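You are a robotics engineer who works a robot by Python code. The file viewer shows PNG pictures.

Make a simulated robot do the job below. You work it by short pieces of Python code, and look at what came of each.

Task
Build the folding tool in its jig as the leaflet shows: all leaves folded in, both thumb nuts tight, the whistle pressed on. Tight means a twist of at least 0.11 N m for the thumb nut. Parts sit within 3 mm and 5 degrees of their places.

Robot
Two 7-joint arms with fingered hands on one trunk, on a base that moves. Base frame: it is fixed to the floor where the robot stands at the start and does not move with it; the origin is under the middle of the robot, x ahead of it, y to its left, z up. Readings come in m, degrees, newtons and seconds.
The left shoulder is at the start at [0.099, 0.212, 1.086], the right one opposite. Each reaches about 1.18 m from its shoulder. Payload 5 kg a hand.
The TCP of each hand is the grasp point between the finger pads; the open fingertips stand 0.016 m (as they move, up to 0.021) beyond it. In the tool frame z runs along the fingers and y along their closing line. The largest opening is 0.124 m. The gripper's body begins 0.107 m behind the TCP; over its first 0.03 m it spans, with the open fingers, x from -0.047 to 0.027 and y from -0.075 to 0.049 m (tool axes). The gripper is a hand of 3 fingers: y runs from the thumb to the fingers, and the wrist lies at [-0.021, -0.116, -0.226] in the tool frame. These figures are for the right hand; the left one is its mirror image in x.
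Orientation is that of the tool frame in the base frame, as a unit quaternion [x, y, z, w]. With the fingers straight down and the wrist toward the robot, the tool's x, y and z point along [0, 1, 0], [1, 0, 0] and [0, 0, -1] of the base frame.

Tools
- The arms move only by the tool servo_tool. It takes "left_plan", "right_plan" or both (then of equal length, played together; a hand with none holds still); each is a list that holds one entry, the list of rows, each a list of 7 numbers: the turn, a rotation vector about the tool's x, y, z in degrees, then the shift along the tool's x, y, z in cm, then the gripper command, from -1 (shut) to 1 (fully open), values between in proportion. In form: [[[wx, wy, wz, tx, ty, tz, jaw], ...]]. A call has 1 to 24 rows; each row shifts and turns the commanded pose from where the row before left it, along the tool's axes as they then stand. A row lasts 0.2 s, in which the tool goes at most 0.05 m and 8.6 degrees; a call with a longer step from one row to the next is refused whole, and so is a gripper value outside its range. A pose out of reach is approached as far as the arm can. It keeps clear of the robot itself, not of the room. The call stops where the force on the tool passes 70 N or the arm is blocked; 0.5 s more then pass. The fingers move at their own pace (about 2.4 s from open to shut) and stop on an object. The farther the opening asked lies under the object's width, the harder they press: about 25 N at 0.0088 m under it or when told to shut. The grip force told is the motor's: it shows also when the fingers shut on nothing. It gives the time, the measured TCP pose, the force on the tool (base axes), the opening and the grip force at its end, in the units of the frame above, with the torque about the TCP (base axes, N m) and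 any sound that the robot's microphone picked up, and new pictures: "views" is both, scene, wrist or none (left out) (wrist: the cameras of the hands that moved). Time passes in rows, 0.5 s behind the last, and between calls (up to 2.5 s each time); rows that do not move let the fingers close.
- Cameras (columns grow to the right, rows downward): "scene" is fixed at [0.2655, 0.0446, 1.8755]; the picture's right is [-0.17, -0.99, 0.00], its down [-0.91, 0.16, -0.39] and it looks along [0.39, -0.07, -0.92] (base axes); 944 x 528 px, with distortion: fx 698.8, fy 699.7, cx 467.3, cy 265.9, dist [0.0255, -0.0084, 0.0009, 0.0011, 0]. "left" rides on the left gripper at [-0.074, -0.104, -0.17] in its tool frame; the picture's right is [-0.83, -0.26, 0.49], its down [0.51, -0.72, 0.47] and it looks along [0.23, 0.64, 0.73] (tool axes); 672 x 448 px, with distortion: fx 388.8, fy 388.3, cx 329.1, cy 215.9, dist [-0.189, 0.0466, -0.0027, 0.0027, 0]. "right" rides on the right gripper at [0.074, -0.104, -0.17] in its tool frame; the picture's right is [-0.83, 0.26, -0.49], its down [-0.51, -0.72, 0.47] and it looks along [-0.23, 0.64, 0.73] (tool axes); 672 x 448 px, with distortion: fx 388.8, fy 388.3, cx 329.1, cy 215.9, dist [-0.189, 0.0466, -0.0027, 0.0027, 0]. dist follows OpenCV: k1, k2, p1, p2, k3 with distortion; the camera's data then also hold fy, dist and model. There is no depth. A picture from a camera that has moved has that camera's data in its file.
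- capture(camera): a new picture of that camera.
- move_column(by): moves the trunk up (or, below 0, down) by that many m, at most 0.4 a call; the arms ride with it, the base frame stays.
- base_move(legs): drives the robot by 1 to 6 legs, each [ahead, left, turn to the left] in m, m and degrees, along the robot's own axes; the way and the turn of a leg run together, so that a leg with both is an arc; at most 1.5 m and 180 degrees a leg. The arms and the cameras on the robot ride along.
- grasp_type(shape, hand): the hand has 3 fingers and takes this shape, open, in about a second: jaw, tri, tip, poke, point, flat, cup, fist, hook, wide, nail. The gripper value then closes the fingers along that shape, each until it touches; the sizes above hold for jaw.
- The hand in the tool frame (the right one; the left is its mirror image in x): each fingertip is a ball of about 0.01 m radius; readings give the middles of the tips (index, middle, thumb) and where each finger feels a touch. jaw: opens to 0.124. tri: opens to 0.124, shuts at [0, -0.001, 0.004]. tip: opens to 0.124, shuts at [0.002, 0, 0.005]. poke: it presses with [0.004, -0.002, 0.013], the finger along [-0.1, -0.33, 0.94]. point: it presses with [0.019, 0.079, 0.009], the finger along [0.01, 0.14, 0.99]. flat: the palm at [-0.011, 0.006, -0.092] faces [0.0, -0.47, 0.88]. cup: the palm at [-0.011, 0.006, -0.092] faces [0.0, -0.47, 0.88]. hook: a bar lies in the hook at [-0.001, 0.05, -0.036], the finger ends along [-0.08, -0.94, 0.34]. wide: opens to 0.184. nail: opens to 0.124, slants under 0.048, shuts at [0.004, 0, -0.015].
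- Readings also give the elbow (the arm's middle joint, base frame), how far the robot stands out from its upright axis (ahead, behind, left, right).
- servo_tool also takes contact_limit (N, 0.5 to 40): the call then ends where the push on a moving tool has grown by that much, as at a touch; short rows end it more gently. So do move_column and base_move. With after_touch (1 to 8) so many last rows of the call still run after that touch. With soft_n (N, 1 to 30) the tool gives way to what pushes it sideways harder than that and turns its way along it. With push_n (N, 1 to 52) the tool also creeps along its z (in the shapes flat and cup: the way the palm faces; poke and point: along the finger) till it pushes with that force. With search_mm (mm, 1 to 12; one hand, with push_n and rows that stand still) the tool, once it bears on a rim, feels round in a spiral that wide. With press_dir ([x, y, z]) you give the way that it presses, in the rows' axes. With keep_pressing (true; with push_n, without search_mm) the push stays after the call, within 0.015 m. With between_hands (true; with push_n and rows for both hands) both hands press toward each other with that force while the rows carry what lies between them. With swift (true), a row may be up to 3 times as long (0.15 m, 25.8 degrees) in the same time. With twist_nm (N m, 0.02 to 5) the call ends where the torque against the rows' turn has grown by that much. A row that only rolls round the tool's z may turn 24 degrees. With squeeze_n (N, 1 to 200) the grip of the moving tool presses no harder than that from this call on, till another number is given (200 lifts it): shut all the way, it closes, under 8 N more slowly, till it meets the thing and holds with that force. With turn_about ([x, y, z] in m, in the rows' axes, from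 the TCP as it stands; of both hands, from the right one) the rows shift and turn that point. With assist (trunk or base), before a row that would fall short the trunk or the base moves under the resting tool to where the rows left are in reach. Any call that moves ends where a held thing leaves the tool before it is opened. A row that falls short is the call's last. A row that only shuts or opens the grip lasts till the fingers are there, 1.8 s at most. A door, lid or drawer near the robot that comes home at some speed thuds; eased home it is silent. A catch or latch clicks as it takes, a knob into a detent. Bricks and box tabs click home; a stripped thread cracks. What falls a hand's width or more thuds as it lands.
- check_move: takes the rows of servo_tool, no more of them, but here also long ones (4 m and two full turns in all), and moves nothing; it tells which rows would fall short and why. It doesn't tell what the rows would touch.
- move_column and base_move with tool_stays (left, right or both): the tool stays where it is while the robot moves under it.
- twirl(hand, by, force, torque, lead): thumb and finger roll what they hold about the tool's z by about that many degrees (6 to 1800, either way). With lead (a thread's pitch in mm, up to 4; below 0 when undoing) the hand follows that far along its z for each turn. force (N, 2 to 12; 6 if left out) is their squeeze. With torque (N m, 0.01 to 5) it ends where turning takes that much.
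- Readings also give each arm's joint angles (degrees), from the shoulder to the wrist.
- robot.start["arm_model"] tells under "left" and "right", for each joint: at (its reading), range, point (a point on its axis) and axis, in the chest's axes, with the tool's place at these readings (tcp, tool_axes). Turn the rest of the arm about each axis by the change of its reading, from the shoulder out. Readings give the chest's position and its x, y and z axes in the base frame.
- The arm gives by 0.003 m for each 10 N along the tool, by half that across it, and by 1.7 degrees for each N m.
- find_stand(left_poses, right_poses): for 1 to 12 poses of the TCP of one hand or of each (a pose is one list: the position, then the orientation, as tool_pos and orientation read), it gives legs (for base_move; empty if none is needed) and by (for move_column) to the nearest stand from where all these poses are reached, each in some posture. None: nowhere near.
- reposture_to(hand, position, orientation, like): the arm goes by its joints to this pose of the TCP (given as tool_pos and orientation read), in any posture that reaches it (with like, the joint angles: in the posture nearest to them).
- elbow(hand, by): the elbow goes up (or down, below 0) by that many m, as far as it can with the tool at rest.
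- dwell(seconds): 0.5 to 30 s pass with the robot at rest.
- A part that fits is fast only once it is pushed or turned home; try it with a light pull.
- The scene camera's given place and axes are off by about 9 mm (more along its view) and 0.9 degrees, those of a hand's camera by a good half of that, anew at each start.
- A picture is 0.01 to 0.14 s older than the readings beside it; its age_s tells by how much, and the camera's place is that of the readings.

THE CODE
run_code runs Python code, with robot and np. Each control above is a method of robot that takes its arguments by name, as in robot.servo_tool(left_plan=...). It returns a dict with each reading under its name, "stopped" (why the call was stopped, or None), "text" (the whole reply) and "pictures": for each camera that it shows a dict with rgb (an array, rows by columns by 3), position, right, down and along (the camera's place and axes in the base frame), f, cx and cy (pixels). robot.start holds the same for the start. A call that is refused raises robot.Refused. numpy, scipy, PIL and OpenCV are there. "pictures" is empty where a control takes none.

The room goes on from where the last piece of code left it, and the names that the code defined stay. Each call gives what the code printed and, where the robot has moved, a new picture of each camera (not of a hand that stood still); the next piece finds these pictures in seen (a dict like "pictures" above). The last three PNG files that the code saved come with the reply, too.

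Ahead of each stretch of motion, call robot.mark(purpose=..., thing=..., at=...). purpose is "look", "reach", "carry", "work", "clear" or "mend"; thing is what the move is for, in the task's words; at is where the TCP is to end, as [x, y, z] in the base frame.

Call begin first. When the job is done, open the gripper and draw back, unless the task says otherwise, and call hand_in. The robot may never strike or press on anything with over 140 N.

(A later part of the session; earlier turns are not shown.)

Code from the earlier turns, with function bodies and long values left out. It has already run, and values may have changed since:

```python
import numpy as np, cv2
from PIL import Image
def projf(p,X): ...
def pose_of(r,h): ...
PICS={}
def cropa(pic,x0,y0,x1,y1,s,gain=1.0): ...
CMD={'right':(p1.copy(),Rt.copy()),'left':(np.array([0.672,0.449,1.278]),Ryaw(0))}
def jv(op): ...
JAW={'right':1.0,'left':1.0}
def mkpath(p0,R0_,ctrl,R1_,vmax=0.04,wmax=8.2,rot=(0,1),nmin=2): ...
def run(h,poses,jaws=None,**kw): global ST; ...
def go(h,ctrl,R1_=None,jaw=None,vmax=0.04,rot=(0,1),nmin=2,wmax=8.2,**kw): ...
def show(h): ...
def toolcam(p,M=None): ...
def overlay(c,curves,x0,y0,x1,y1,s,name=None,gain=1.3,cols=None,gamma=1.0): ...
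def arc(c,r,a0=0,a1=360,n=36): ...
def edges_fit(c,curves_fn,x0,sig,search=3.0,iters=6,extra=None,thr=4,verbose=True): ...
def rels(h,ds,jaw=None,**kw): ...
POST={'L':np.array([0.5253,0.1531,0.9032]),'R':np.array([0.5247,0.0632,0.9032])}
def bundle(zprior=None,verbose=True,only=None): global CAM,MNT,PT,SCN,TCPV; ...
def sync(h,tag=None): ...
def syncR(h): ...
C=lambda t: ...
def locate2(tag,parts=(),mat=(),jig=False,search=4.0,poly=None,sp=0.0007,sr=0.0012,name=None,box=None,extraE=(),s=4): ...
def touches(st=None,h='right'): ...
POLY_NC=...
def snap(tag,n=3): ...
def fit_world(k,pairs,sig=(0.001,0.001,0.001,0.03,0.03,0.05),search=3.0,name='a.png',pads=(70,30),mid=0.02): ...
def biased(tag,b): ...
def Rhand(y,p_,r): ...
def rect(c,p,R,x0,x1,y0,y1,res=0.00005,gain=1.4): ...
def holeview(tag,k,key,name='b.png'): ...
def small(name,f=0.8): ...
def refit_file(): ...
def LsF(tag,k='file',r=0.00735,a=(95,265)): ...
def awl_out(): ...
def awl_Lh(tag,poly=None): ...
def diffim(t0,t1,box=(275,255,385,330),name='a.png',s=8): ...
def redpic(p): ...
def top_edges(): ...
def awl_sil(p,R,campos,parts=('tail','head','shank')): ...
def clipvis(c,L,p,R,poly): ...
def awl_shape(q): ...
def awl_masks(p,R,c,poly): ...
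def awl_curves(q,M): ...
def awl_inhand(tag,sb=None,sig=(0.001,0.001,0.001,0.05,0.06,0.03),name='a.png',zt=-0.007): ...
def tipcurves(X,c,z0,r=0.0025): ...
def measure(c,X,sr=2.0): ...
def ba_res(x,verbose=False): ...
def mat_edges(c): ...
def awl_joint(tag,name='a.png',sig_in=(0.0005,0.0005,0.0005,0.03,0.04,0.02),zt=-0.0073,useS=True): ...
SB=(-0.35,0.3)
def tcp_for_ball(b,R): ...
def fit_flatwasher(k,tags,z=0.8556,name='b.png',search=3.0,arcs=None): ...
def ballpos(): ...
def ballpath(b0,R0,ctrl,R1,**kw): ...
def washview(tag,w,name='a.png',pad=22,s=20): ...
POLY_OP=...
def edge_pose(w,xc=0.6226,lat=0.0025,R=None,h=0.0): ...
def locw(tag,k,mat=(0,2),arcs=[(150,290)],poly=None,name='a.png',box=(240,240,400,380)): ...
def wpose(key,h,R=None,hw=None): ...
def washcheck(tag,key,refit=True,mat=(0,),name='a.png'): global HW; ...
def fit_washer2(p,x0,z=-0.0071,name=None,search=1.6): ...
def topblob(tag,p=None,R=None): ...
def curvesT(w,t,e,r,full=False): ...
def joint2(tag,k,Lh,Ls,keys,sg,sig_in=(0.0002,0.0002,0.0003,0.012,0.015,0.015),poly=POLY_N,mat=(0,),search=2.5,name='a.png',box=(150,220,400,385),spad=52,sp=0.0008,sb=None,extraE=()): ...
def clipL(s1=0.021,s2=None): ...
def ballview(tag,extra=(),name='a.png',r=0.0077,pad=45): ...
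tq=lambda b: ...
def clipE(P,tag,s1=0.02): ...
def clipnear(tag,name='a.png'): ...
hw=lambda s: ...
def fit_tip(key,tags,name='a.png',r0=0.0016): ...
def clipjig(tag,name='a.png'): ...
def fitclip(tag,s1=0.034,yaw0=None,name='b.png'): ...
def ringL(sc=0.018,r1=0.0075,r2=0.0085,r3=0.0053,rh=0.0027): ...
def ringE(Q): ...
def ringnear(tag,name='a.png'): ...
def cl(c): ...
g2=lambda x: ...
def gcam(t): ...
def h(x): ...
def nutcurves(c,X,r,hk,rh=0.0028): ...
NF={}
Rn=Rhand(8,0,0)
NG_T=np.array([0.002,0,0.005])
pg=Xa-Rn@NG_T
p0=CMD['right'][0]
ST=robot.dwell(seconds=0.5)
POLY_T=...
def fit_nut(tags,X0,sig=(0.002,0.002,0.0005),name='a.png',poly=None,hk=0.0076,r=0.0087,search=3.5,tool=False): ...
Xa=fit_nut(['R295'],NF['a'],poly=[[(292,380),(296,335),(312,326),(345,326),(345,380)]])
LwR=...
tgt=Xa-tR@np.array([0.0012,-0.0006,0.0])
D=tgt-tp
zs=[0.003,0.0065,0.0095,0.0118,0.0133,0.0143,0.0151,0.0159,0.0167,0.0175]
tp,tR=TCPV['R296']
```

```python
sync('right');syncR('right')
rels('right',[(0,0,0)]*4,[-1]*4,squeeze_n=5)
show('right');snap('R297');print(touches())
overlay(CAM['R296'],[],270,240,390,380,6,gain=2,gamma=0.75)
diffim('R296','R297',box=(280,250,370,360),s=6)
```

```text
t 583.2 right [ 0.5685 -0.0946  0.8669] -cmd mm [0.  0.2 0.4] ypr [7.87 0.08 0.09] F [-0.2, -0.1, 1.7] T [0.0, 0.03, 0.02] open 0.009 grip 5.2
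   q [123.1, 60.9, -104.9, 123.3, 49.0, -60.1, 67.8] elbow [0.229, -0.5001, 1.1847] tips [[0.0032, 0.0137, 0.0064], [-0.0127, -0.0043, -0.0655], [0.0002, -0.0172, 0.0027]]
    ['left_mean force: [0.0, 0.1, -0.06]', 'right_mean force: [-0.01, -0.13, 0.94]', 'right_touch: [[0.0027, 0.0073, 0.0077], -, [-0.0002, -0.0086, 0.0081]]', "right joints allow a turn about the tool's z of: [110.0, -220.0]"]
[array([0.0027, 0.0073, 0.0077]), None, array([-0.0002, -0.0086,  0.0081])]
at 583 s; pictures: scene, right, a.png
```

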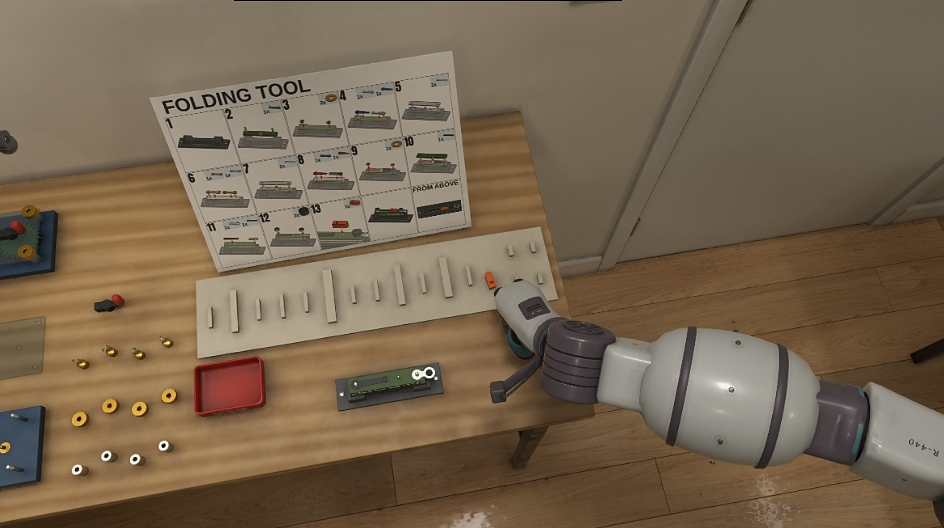

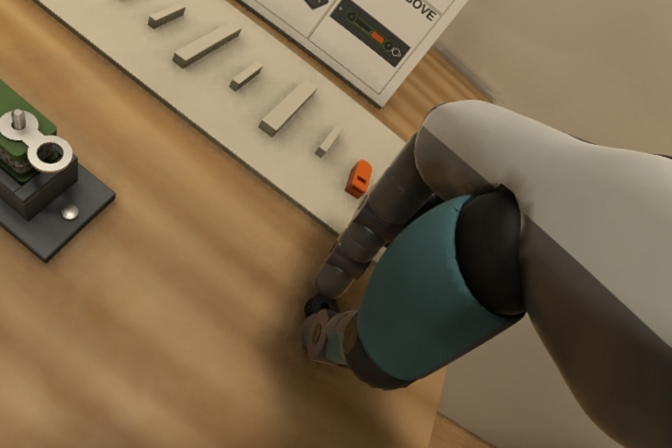

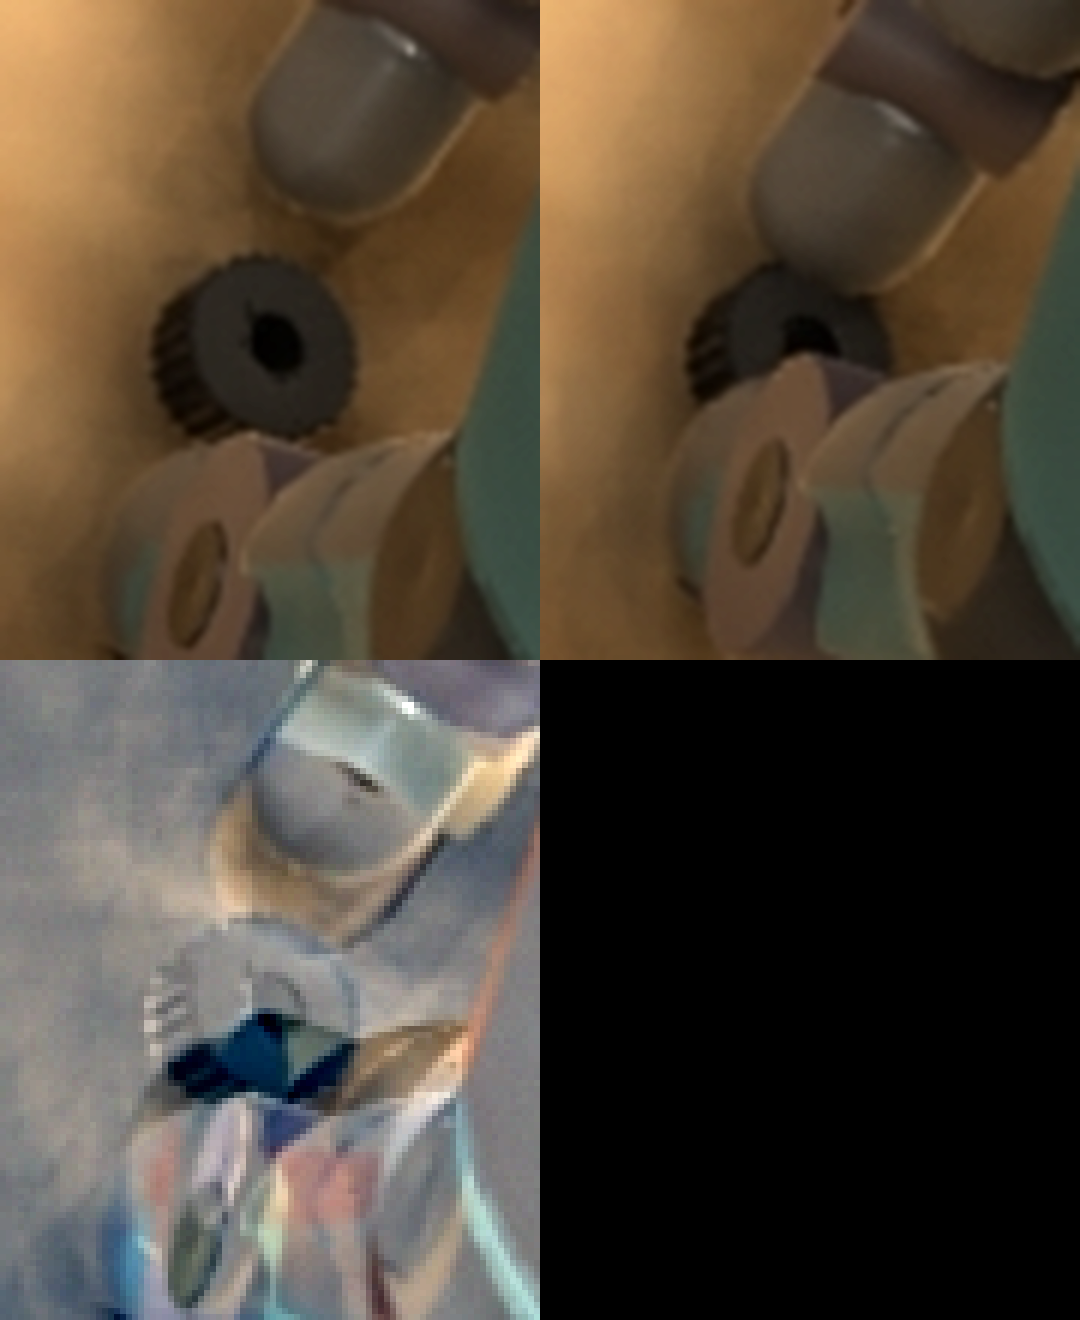

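```python
robot.mark(purpose='carry',thing='thumb nut',at=[0.527,0.151,0.918])
rels('right',[(0,0,0.001),(0,0,0.003),(0,0,0.005),(0,0,0.006)])
snap('R298');print(touches(),ST['right_opening'],ST['right_gripper_force'])
ST=robot.dwell(seconds=1.0);snap('R299');show('right')
diffim('R298','R299',box=(290,265,360,335),s=8,name='b.png')
diffim('R297','R299',box=(290,265,360,335),s=8,name='a.png')
```

```text
[None, None, None] 0.008 5.0
t 585.2 right [ 0.5689 -0.0957  0.8741] -cmd mm [ 0.4 -0.9  1.6] ypr [ 7.87 -0.09  0.08] F [1.1, -0.5, 1.8] T [-0.01, -0.02, 0.02] open 0.0 grip 4.9
   q [123.5, 61.0, -104.4, 123.4, 49.8, -60.5, 67.4] elbow [0.2265, -0.5033, 1.1865] tips [[0.0044, 0.0027, 0.0043], [-0.0127, -0.0039, -0.0599], [0.0002, -0.0085, 0.0023]]
    ['left_mean force: [0.13, 0.0, -0.02]', 'right_mean force: [0.0, 0.01, 0.85]', 'right_touch: [[0.0034, -0.0029, 0.0089], -, [0.0019, -0.0065, 0.0117]]']
at 585 s; pictures: scene, right, b.png, a.png
```

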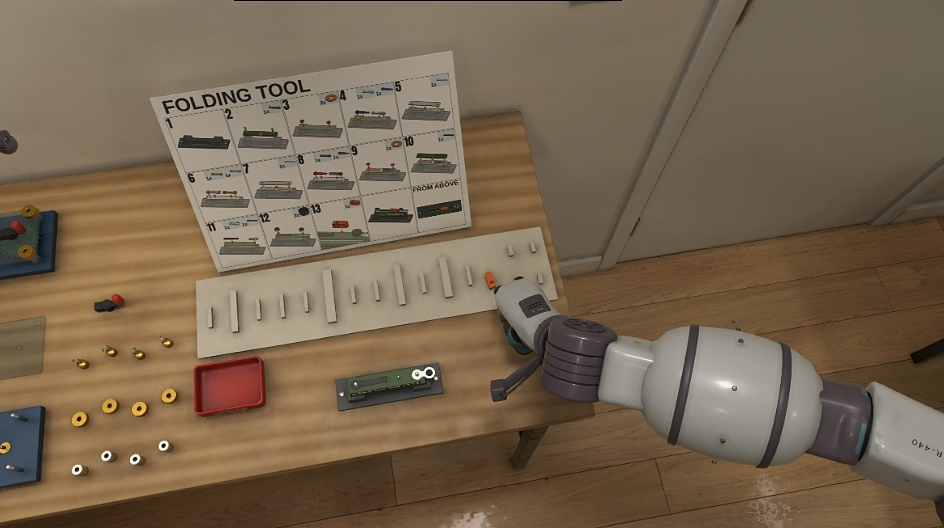

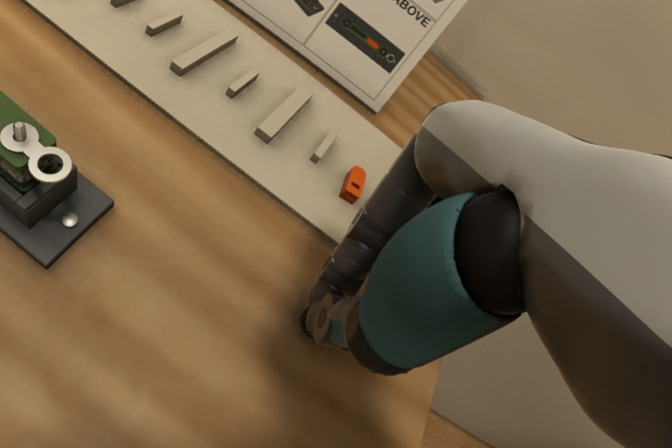

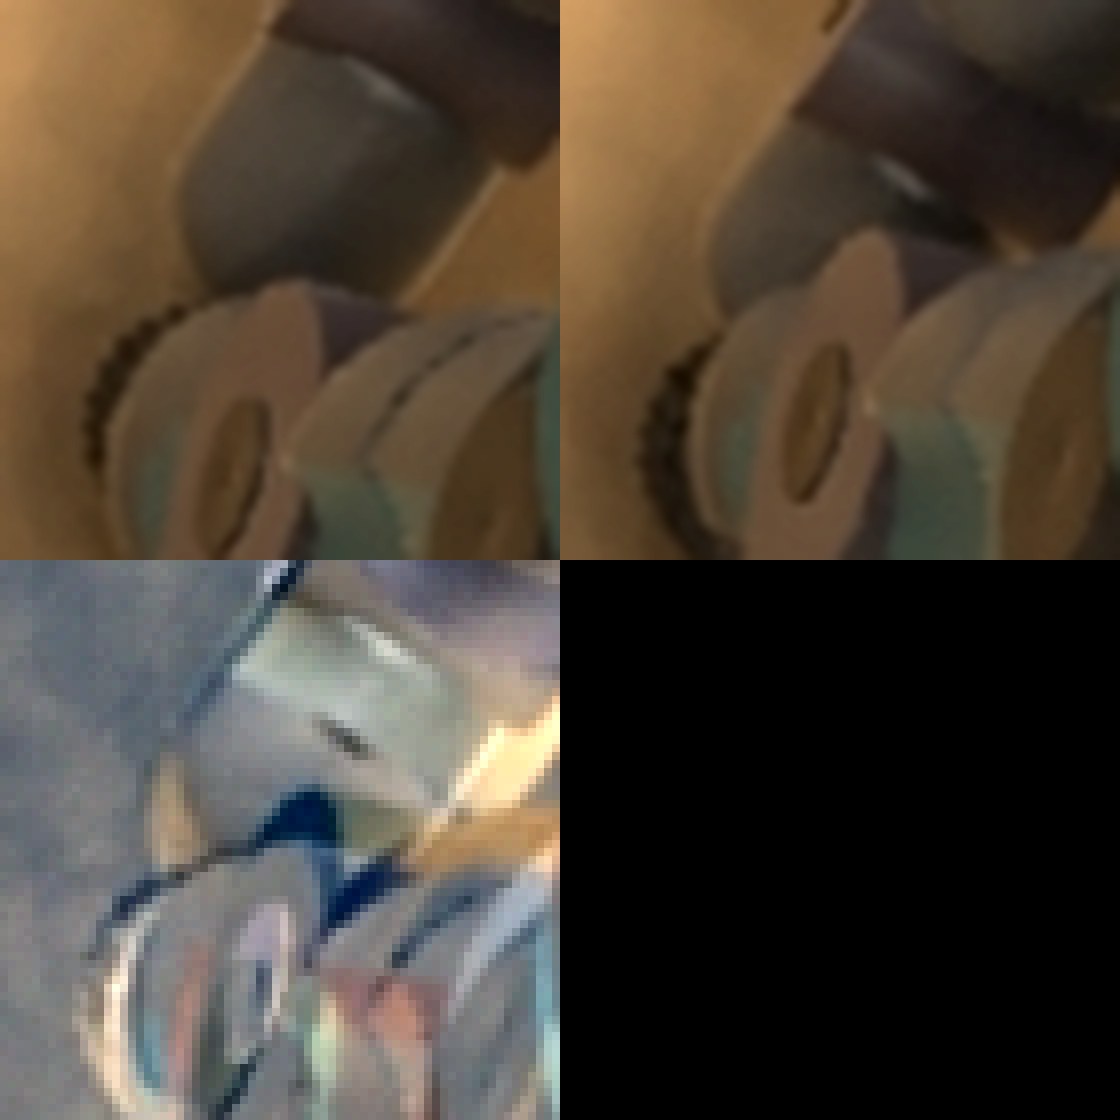

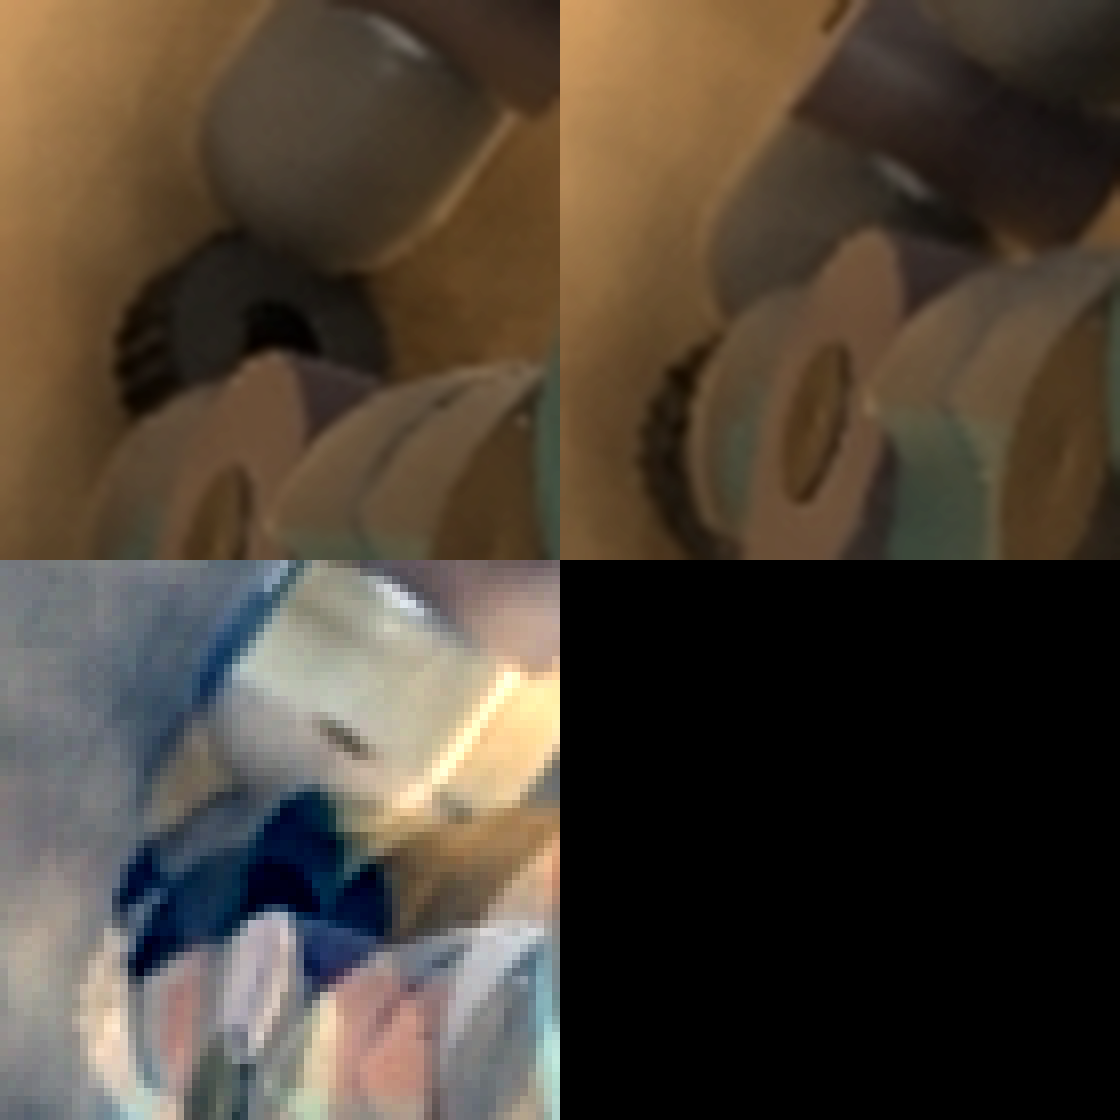

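```python
robot.mark(purpose='mend',thing='thumb nut',at=[0.567,-0.098,0.846])
sync('right');syncR('right')
rels('right',[(0,0,0.003),(-0.0005,-0.0005,0.009),(-0.001,-0.001,0.016),(-0.0015,-0.0015,0.020)],jv(0.02),squeeze_n=200)
ST=robot.grasp_type(shape='nail',hand='right');JAW['right']=1.0
snap('R300');locate2('R300',mat=(0,),jig=True,poly=POLY_OP+[np.array([(285,300),(330,300),(330,345),(285,345)],float)])
Xa=fit_nut(['R300'],Xa,sig=(0.003,0.003,0.0002),search=6);print(Xa)
```

```text
edge rms px 0.12 med 0.07 n 146 used 141
R300 tcp [ 0.5672 -0.097   0.8947] d [-1.07  0.19 -0.08  0.01 -0.01 -0.01]
edge rms px 0.16 med 0.12 n 60 used 57
[ 0.5656 -0.0964  0.8608]
at 588 s; pictures: scene, right, a.png
```

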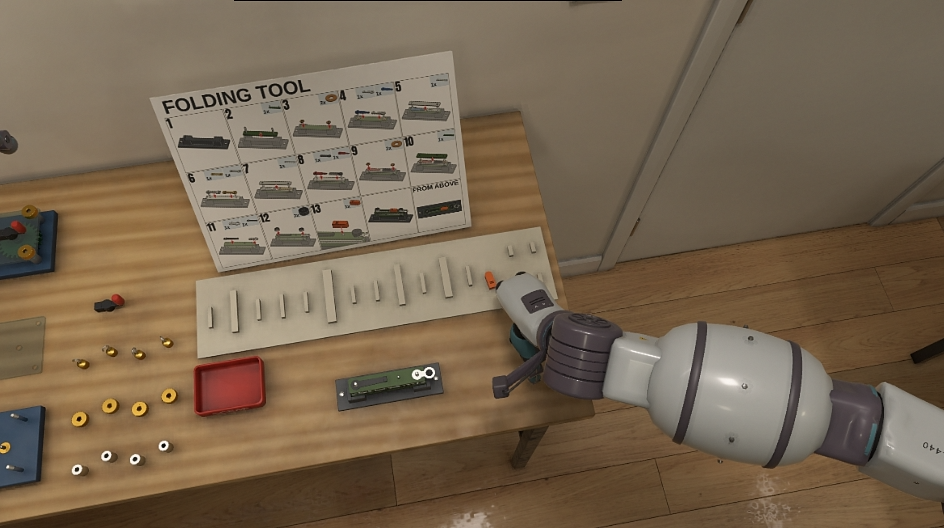

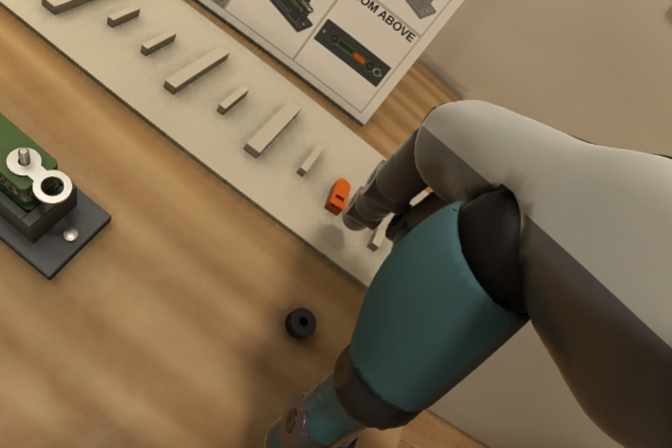

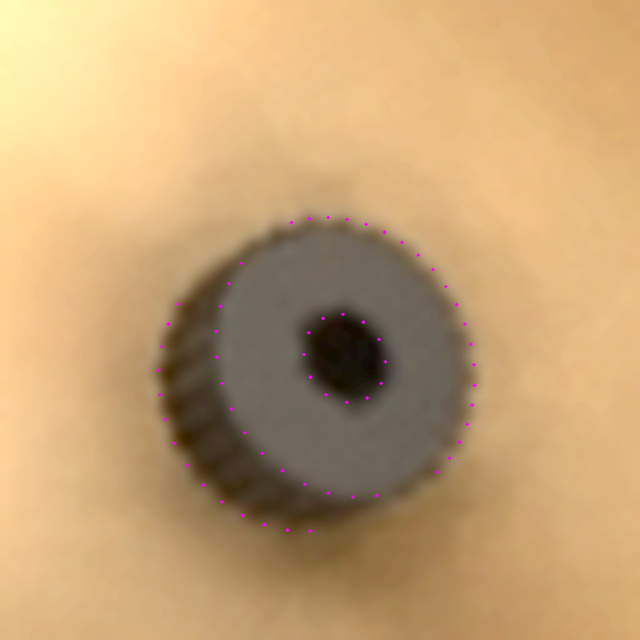

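```python
NGN=np.array([0.004,-0.0007,0.0]);pg=Xa-Rn@NGN;pg[2]=0.845
robot.mark(purpose='reach',thing='thumb nut',at=list(np.round(pg,4)))
CMD['right']=(TCPV['R300'][0].copy(),pose_of(ST,'right')[1]);p0,R0=CMD['right']
e=np.r_[pg[:2],0.858];fs=[0.01,0.04,0.08,0.14,0.22,0.31,0.41,0.52,0.63,0.74,0.84,0.92,0.98,1.0]
run('right',[(p0,R0)]+[(p0+(e-p0)*f,Rn) for f in fs],jv(0.024))
show('right');snap('R301')
locate2('R301',mat=(0,),jig=True,poly=POLY_NC+[[(295,282),(345,282),(345,332),(295,332)]])
Xa=fit_nut(['R301'],Xa,sig=(0.002,0.002,0.0002),search=3,poly=[[(305,340),(312,315),(325,305),(345,305),(360,320),(360,380),(305,380)]])
tp,tR=TCPV['R301'];print(Xa,'nut top in tool',tR.T@(Xa-tp))
```

```text
t 591.7 right [ 0.5667 -0.0998  0.8562] -cmd mm [-0.1  0.4 -1.8] ypr [ 8.44 -0.09  0.07] F [-0.6, 0.2, 0.3] T [0.02, 0.01, 0.02] open 0.0236 grip 0.1
   q [122.1, 61.5, -105.1, 123.2, 48.0, -59.0, 67.3] elbow [0.2204, -0.5048, 1.1816] tips [[0.0051, 0.0216, -0.0141], [-0.013, -0.0039, -0.0566], [0.0032, -0.023, -0.0162]]
    ["right joints allow a turn about the tool's z of: [110.0, -220.0]"]
edge rms px 0.14 med 0.08 n 115 used 110
R301 tcp [ 0.5661 -0.0998  0.8569] d [-0.57 -0.04  0.74  0.05  0.03 -0.06]
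edge rms px 0.18 med 0.13 n 44 used 43
[ 0.5655 -0.096   0.8607] nut top in tool [ 0.0039 -0.0001 -0.0038]
at 592 s; pictures: scene, right, a.png
```

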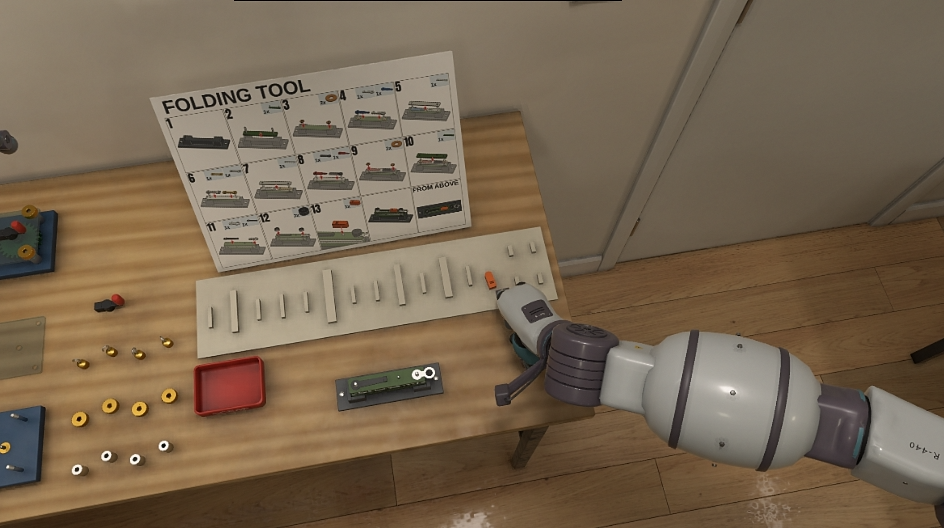

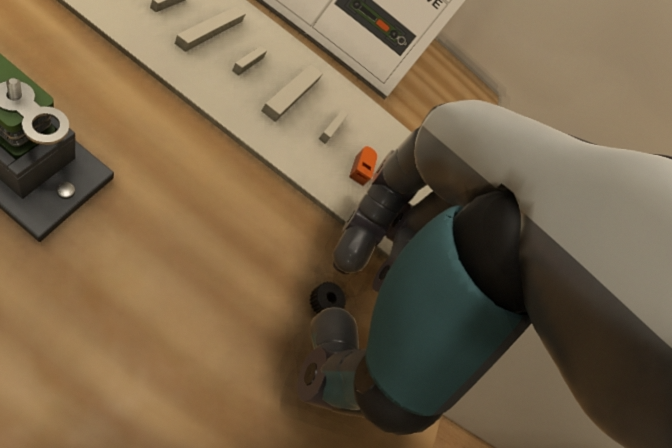

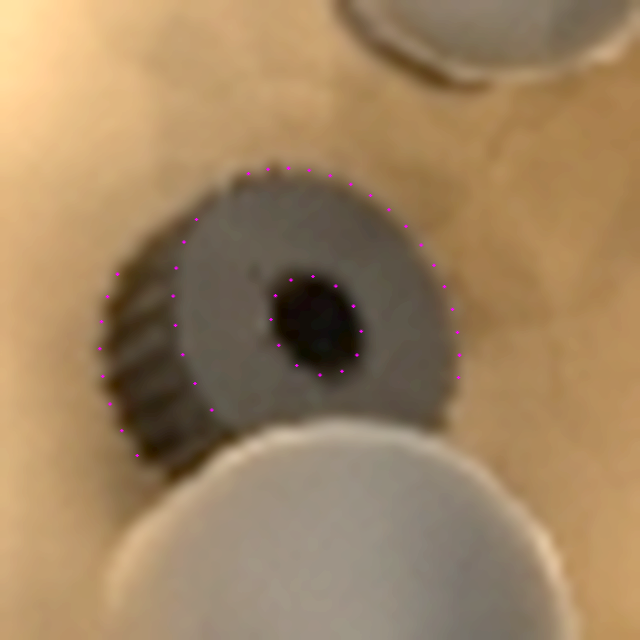

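```python
sync('right');syncR('right')
zs=[0.003,0.006,0.0083,0.0098,0.0108,0.0116,0.0124,0.0132,0.014]
rels('right',[(0.0004*min(1,(i+1)/2),0,-z) for i,z in enumerate(zs)],jv(0.021),contact_limit=1.8)
print(pose_of(ST,'right')[0],ST['right_contact_force'],touches())
sync('right')
rels('right',[(0,0,0)]*4,[-1]*4,squeeze_n=6)
show('right');snap('R302');print(touches())
locate2('R302',mat=(0,),jig=True,poly=POLY_NC)
tp,tR=TCPV['R302'];print('nut top in tool',tR.T@(Xa-tp))
overlay(CAM['R302'],nutcurves(CAM['R302'],Xa,0.0087,0.0076),290,245,390,345,8,'a.png',gain=2.3,gamma=0.75);
```

```text
!! stopped in row 9 (right hand): the force on the tool changed by as much as was asked; the commanded pose now lies on the row's line, as far along as the tool got []
[ 0.5671 -0.0985  0.846 ] [0.4, -0.5, 0.3] [array([ 0.0097,  0.0154, -0.0041]), None, None]
t 595.8 right [ 0.567  -0.0986  0.8458] -cmd mm [-0.1 -0.1 -0.2] ypr [ 8.44 -0.09  0.07] F [-0.7, -0.3, -1.1] T [-0.03, -0.01, 0.02] open 0.0125 grip 6.4
   q [120.8, 61.1, -105.1, 122.7, 46.6, -58.6, 68.0] elbow [0.2271, -0.5033, 1.1752] tips [[0.0053, 0.0154, -0.0147], [-0.0141, -0.0044, -0.0693], [0.0034, -0.0174, -0.0174]]
    ['left_mean force: [-0.04, -0.14, -0.13]', 'right_mean force: [0.25, 0.11, 0.31]', 'right_touch: [[0.0036, 0.0075, -0.0141], -, [0.0035, -0.0091, -0.0144]]', "right joints allow a turn about the tool's z of: [110.0, -220.0]"]
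[array([ 0.0036,  0.0075, -0.0141]), None, array([ 0.0035, -0.0091, -0.0144])]
edge rms px 0.13 med 0.09 n 106 used 104
R302 tcp [ 0.5667 -0.0986  0.8451] d [-0.26  0.   -0.73  0.04  0.05 -0.07]
nut top in tool [ 0.0028 -0.0009 -0.0157]
at 596 s; pictures: scene, right, a.png
```

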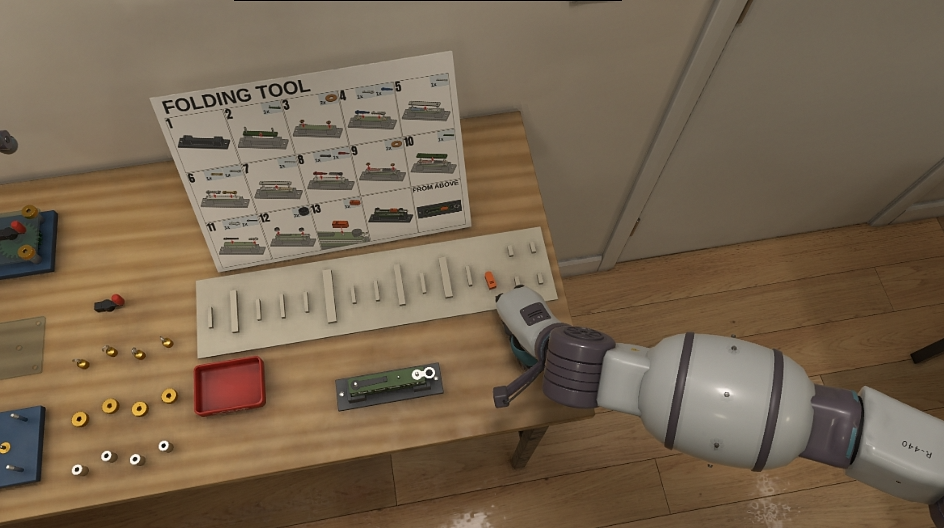

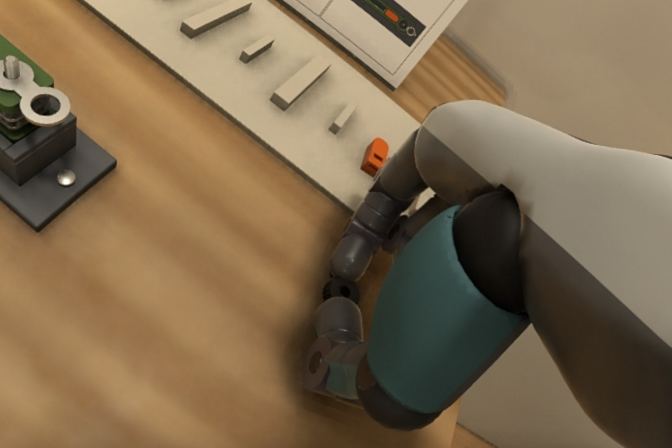

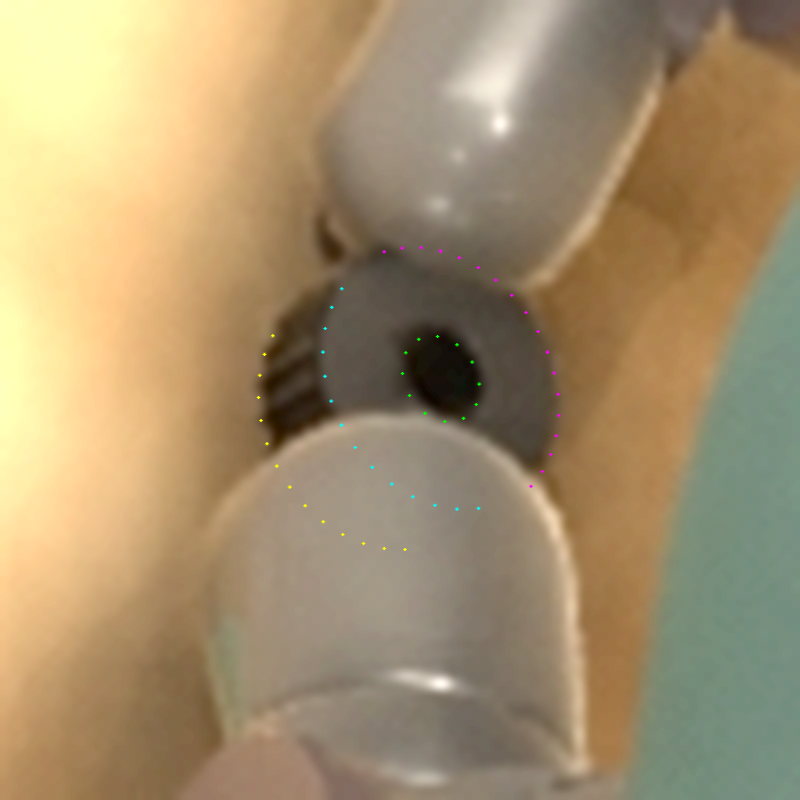

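```python
robot.mark(purpose='carry',thing='thumb nut',at=[0.527,0.149,0.897])
rels('right',[(0,0,0.0012),(0,0,0.0035),(0,0,0.006),(0,0,0.008)])
snap('R303');print(touches(),ST['right_opening'],ST['right_gripper_force'])
ST=robot.dwell(seconds=1.0);snap('R304');show('right')
diffim('R303','R304',box=(305,260,375,330),s=8,name='b.png')
diffim('R302','R304',box=(305,260,375,330),s=8,name='a.png')
```

```text
[array([ 0.0043,  0.0065, -0.0141]), None, array([ 0.0035, -0.0089, -0.0143])] 0.0125 5.5
t 598.1 right [ 0.5666 -0.0974  0.8538] -cmd mm [-0.5  1.1 -0.2] ypr [ 8.44 -0.09  0.07] F [0.3, 0.4, 0.4] T [0.01, 0.02, 0.0] open 0.0125 grip 6.0
   q [121.2, 61.2, -104.7, 123.0, 47.4, -59.1, 67.5] elbow [0.2276, -0.5027, 1.1782] tips [[0.0053, 0.0154, -0.0147], [-0.0125, -0.0039, -0.07], [0.0034, -0.0174, -0.0174]]
    ['left_mean force: [0.2, -0.14, 0.4]', 'right_mean force: [-0.13, 0.15, -0.3]', 'right_touch: [[0.004, 0.0073, -0.0129], -, [0.0038, -0.009, -0.0139]]']
at 598 s; pictures: scene, right, b.png, a.png
```

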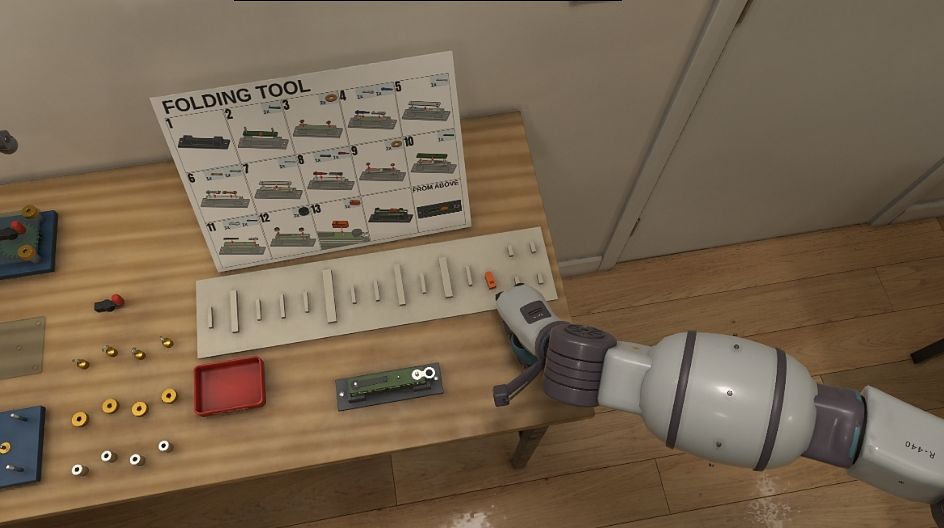

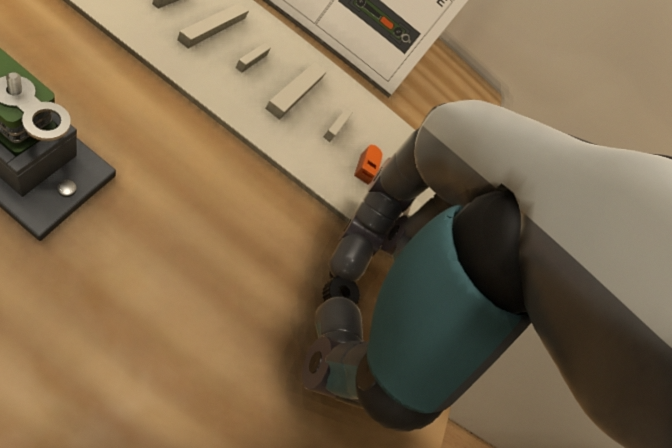

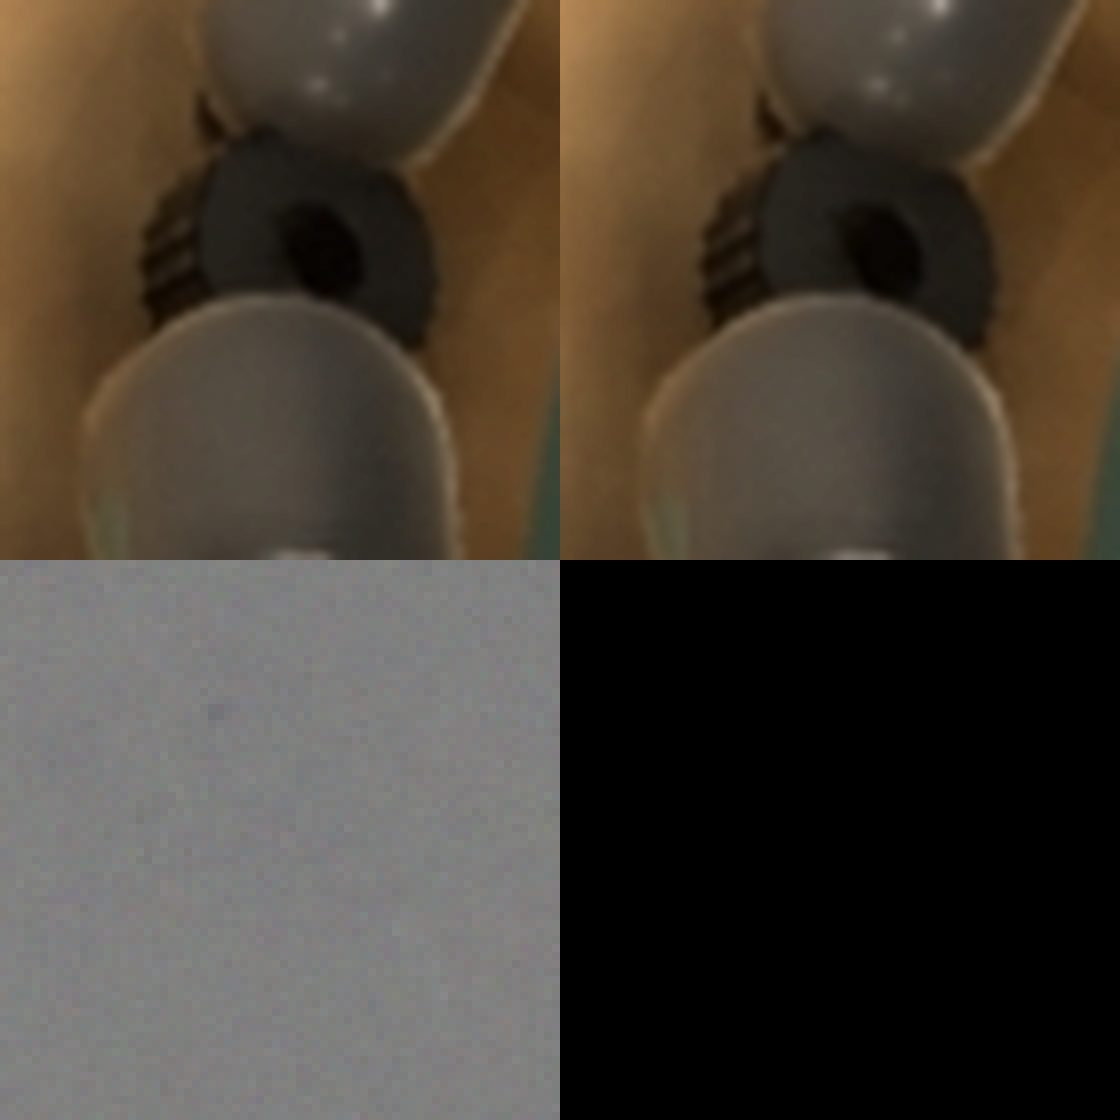

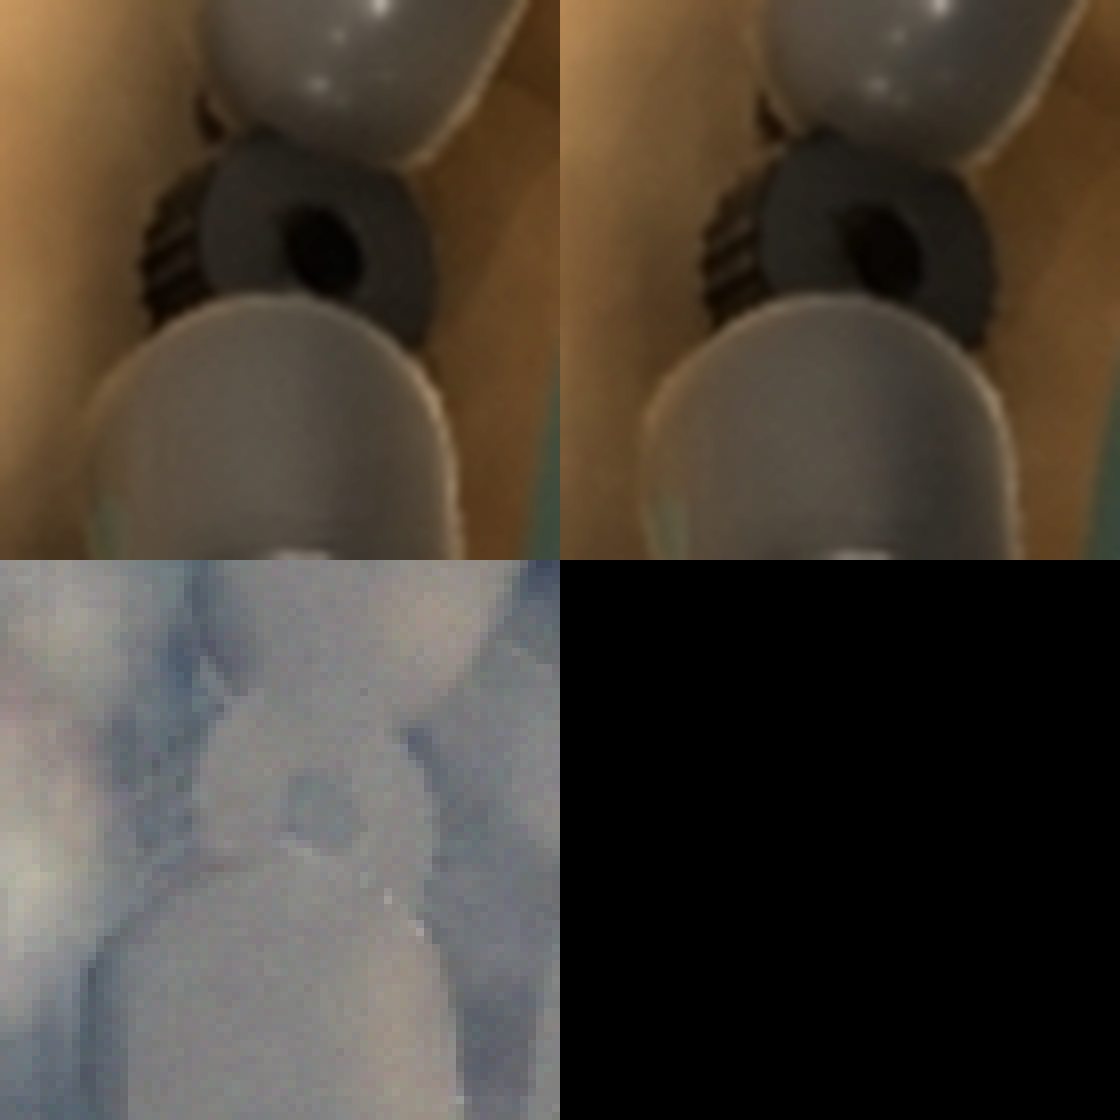

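```python
FP=[[(312,330),(316,310),(326,300),(340,297),(352,301),(360,312),(364,330),(364,380),(312,380)],[(328,262),(333,275),(344,280),(354,281),(364,274),(372,255),(340,240)]]
NT=fit_nut(['R302','R304'],[0.0029,-0.0008,-0.0154],sig=(0.001,0.0003,0.0005),poly=FP,tool=True,search=2,name='b.png');print(NT)
NH=0.0102
R0n=Rhand(0,0,0)
def nut_tcp(key,h,R=R0n): return POST[key]+[0,0,h+NH]-R@NT     # h: nut's underside above the post's tip
pe=nut_tcp('L',0.005);print(pe)
robot.mark(purpose='carry',thing='thumb nut',at=list(np.round(nut_tcp('L',-0.001),4)))
sync('right');syncR('right');p0,R0=CMD['right']
ps=mkpath(p0,R0,[p0+[0,0,0.06],[0.555,0.02,0.94],pe+[0.005,-0.01,0.025],pe],R0n,vmax=0.03);print(len(ps),[np.round(p,3).tolist() for p,R in ps])
run('right',ps)
show('right');snap('R305');print(touches())
locate2('R305',mat=(0,),jig=True,poly=POLY_NC+[[(318,272),(365,272),(365,310),(318,310)]])
NT2=fit_nut(['R305'],NT,sig=(0.0005,0.0003,0.0003),poly=FP,tool=True,search=2);print(NT2)
def nutoff(tag,key,NT):
    tp,tR=TCPV[tag];X=tp+tR@(NT+[0,0,NH]);print('tip - nut bottom mm',np.round((POST[key]-X)*1000,2),'nut bottom',X);return POST[key]-X
d=nutoff('R305','L',NT2)
```

```text
edge rms px 0.22 med 0.20 n 70 used 64
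[ 0.0028 -0.0006 -0.0156]
[0.5273 0.1496 0.9022]
16 [[0.567, -0.097, 0.854], [0.567, -0.097, 0.857], [0.566, -0.096, 0.865], [0.566, -0.09, 0.877], [0.564, -0.076, 0.891], [0.562, -0.055, 0.904], [0.558, -0.028, 0.913], [0.554, 0.001, 0.92], [0.55, 0.029, 0.923], [0.545, 0.058, 0.924], [0.541, 0.087, 0.923], [0.536, 0.111, 0.92], [0.532, 0.13, 0.915], [0.53, 0.142, 0.91], [0.528, 0.148, 0.905], [0.527, 0.15, 0.902]]
t 601.6 right [0.5275 0.1477 0.9025] -cmd mm [ 0.2 -1.9  0.3] ypr [0.   0.24 0.08] F [0.1, -0.2, 0.6] T [0.03, -0.02, 0.02] open 0.0122 grip 6.0
   q [123.4, 30.4, -99.4, 122.8, 50.1, -85.0, 96.7] elbow [0.3949, -0.3119, 1.1916] tips [[0.0053, 0.0154, -0.0147], [-0.0131, -0.004, -0.072], [0.0034, -0.0174, -0.0174]]
    ['right_touch: [[0.0038, 0.0077, -0.0144], -, [0.0042, -0.0098, -0.0145]]', "right joints allow a turn about the tool's z of: [80.0, -250.0]"]
[array([ 0.0038,  0.0077, -0.0144]), None, array([ 0.0042, -0.0098, -0.0145])]
edge rms px 0.11 med 0.08 n 139 used 130
R305 tcp [0.5285 0.1482 0.9016] d [ 1.    0.49 -0.88 -0.04  0.02  0.03]
edge rms px 0.24 med 0.24 n 35 used 28
[ 0.0031 -0.0004 -0.0156]
tip - nut bottom mm [-1.41  1.12 -4.42] nut bottom [0.5281 0.1513 0.907 ]
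at 602 s; pictures: scene, right, b.png, a.png
```

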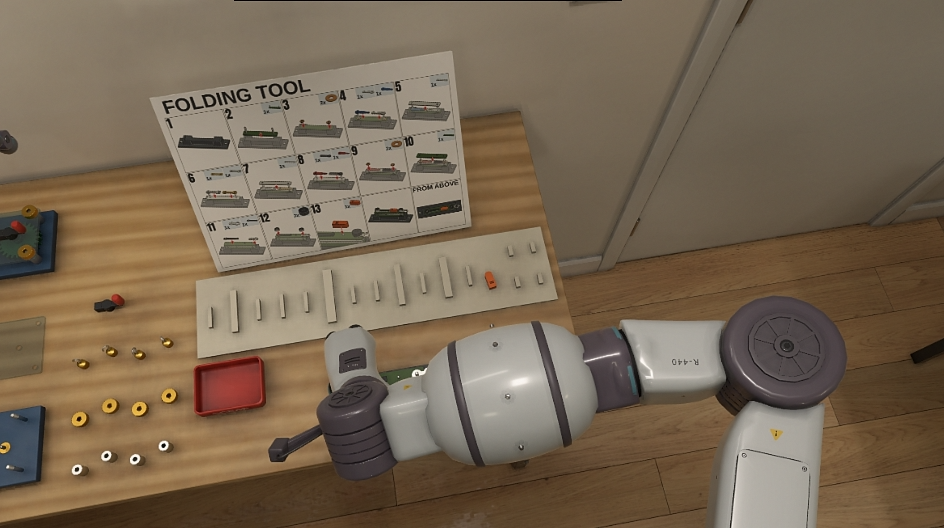

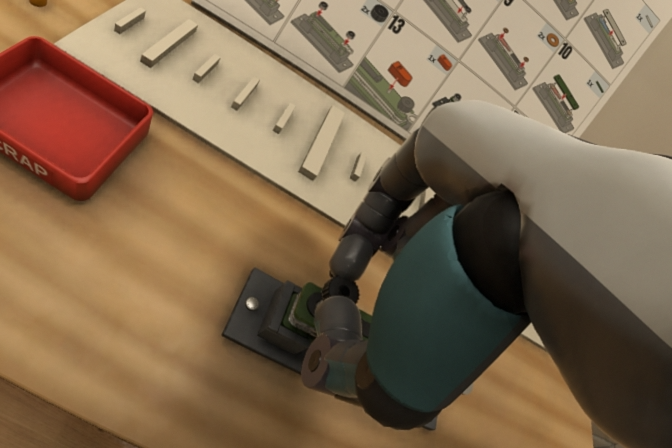

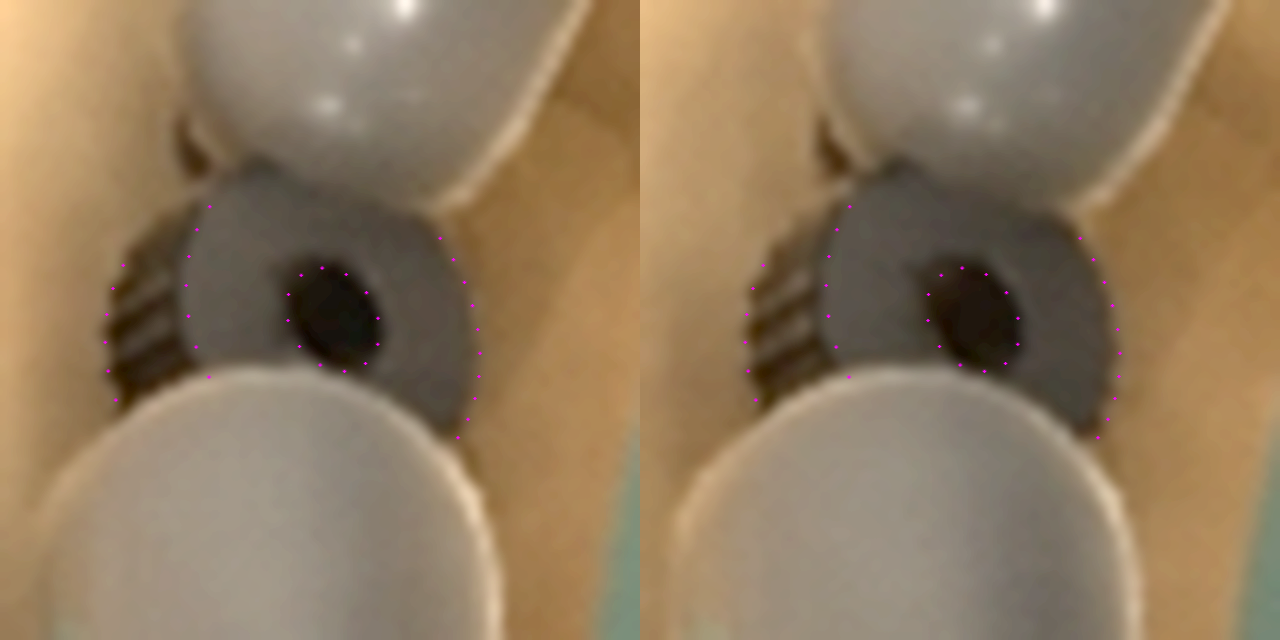

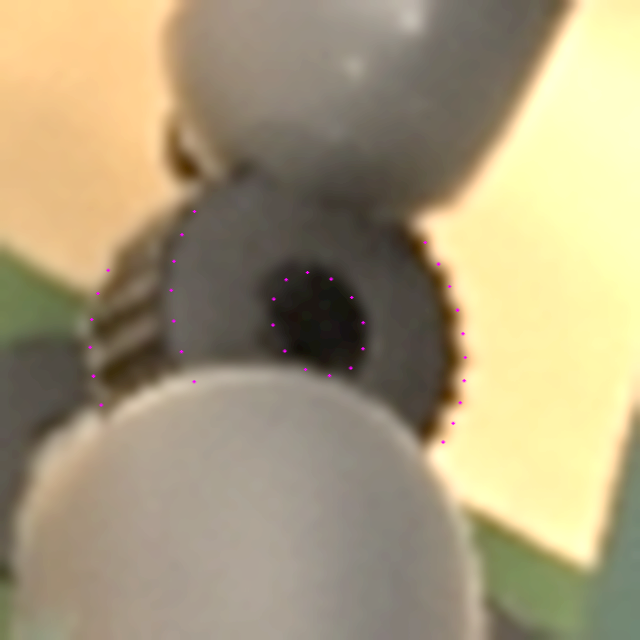

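```python
NT=np.array([0.0030,-0.0004,-0.0155])
sync('right');syncR('right');D=np.array([-0.0012,0.0010,-0.0030])
rels('right',[D*[0.6,0.6,0.35],D*[1,1,0.8],D])
snap('R306');NMASK=POLY_NC+[[(318,272),(365,272),(365,310),(318,310)]]
locate2('R306',mat=(0,),jig=True,poly=NMASK)
d=nutoff('R306','L',NT);diffim('R305','R306',box=(305,260,375,330),s=6,name='b.png')
```

```text
edge rms px 0.11 med 0.07 n 137 used 127
R306 tcp [0.528  0.1493 0.8985] d [-0.94 -0.01 -0.02 -0.02 -0.    0.02]
tip - nut bottom mm [-0.88  0.12 -1.18] nut bottom [0.5276 0.1523 0.9038]
at 602 s; pictures: scene, b.png
```

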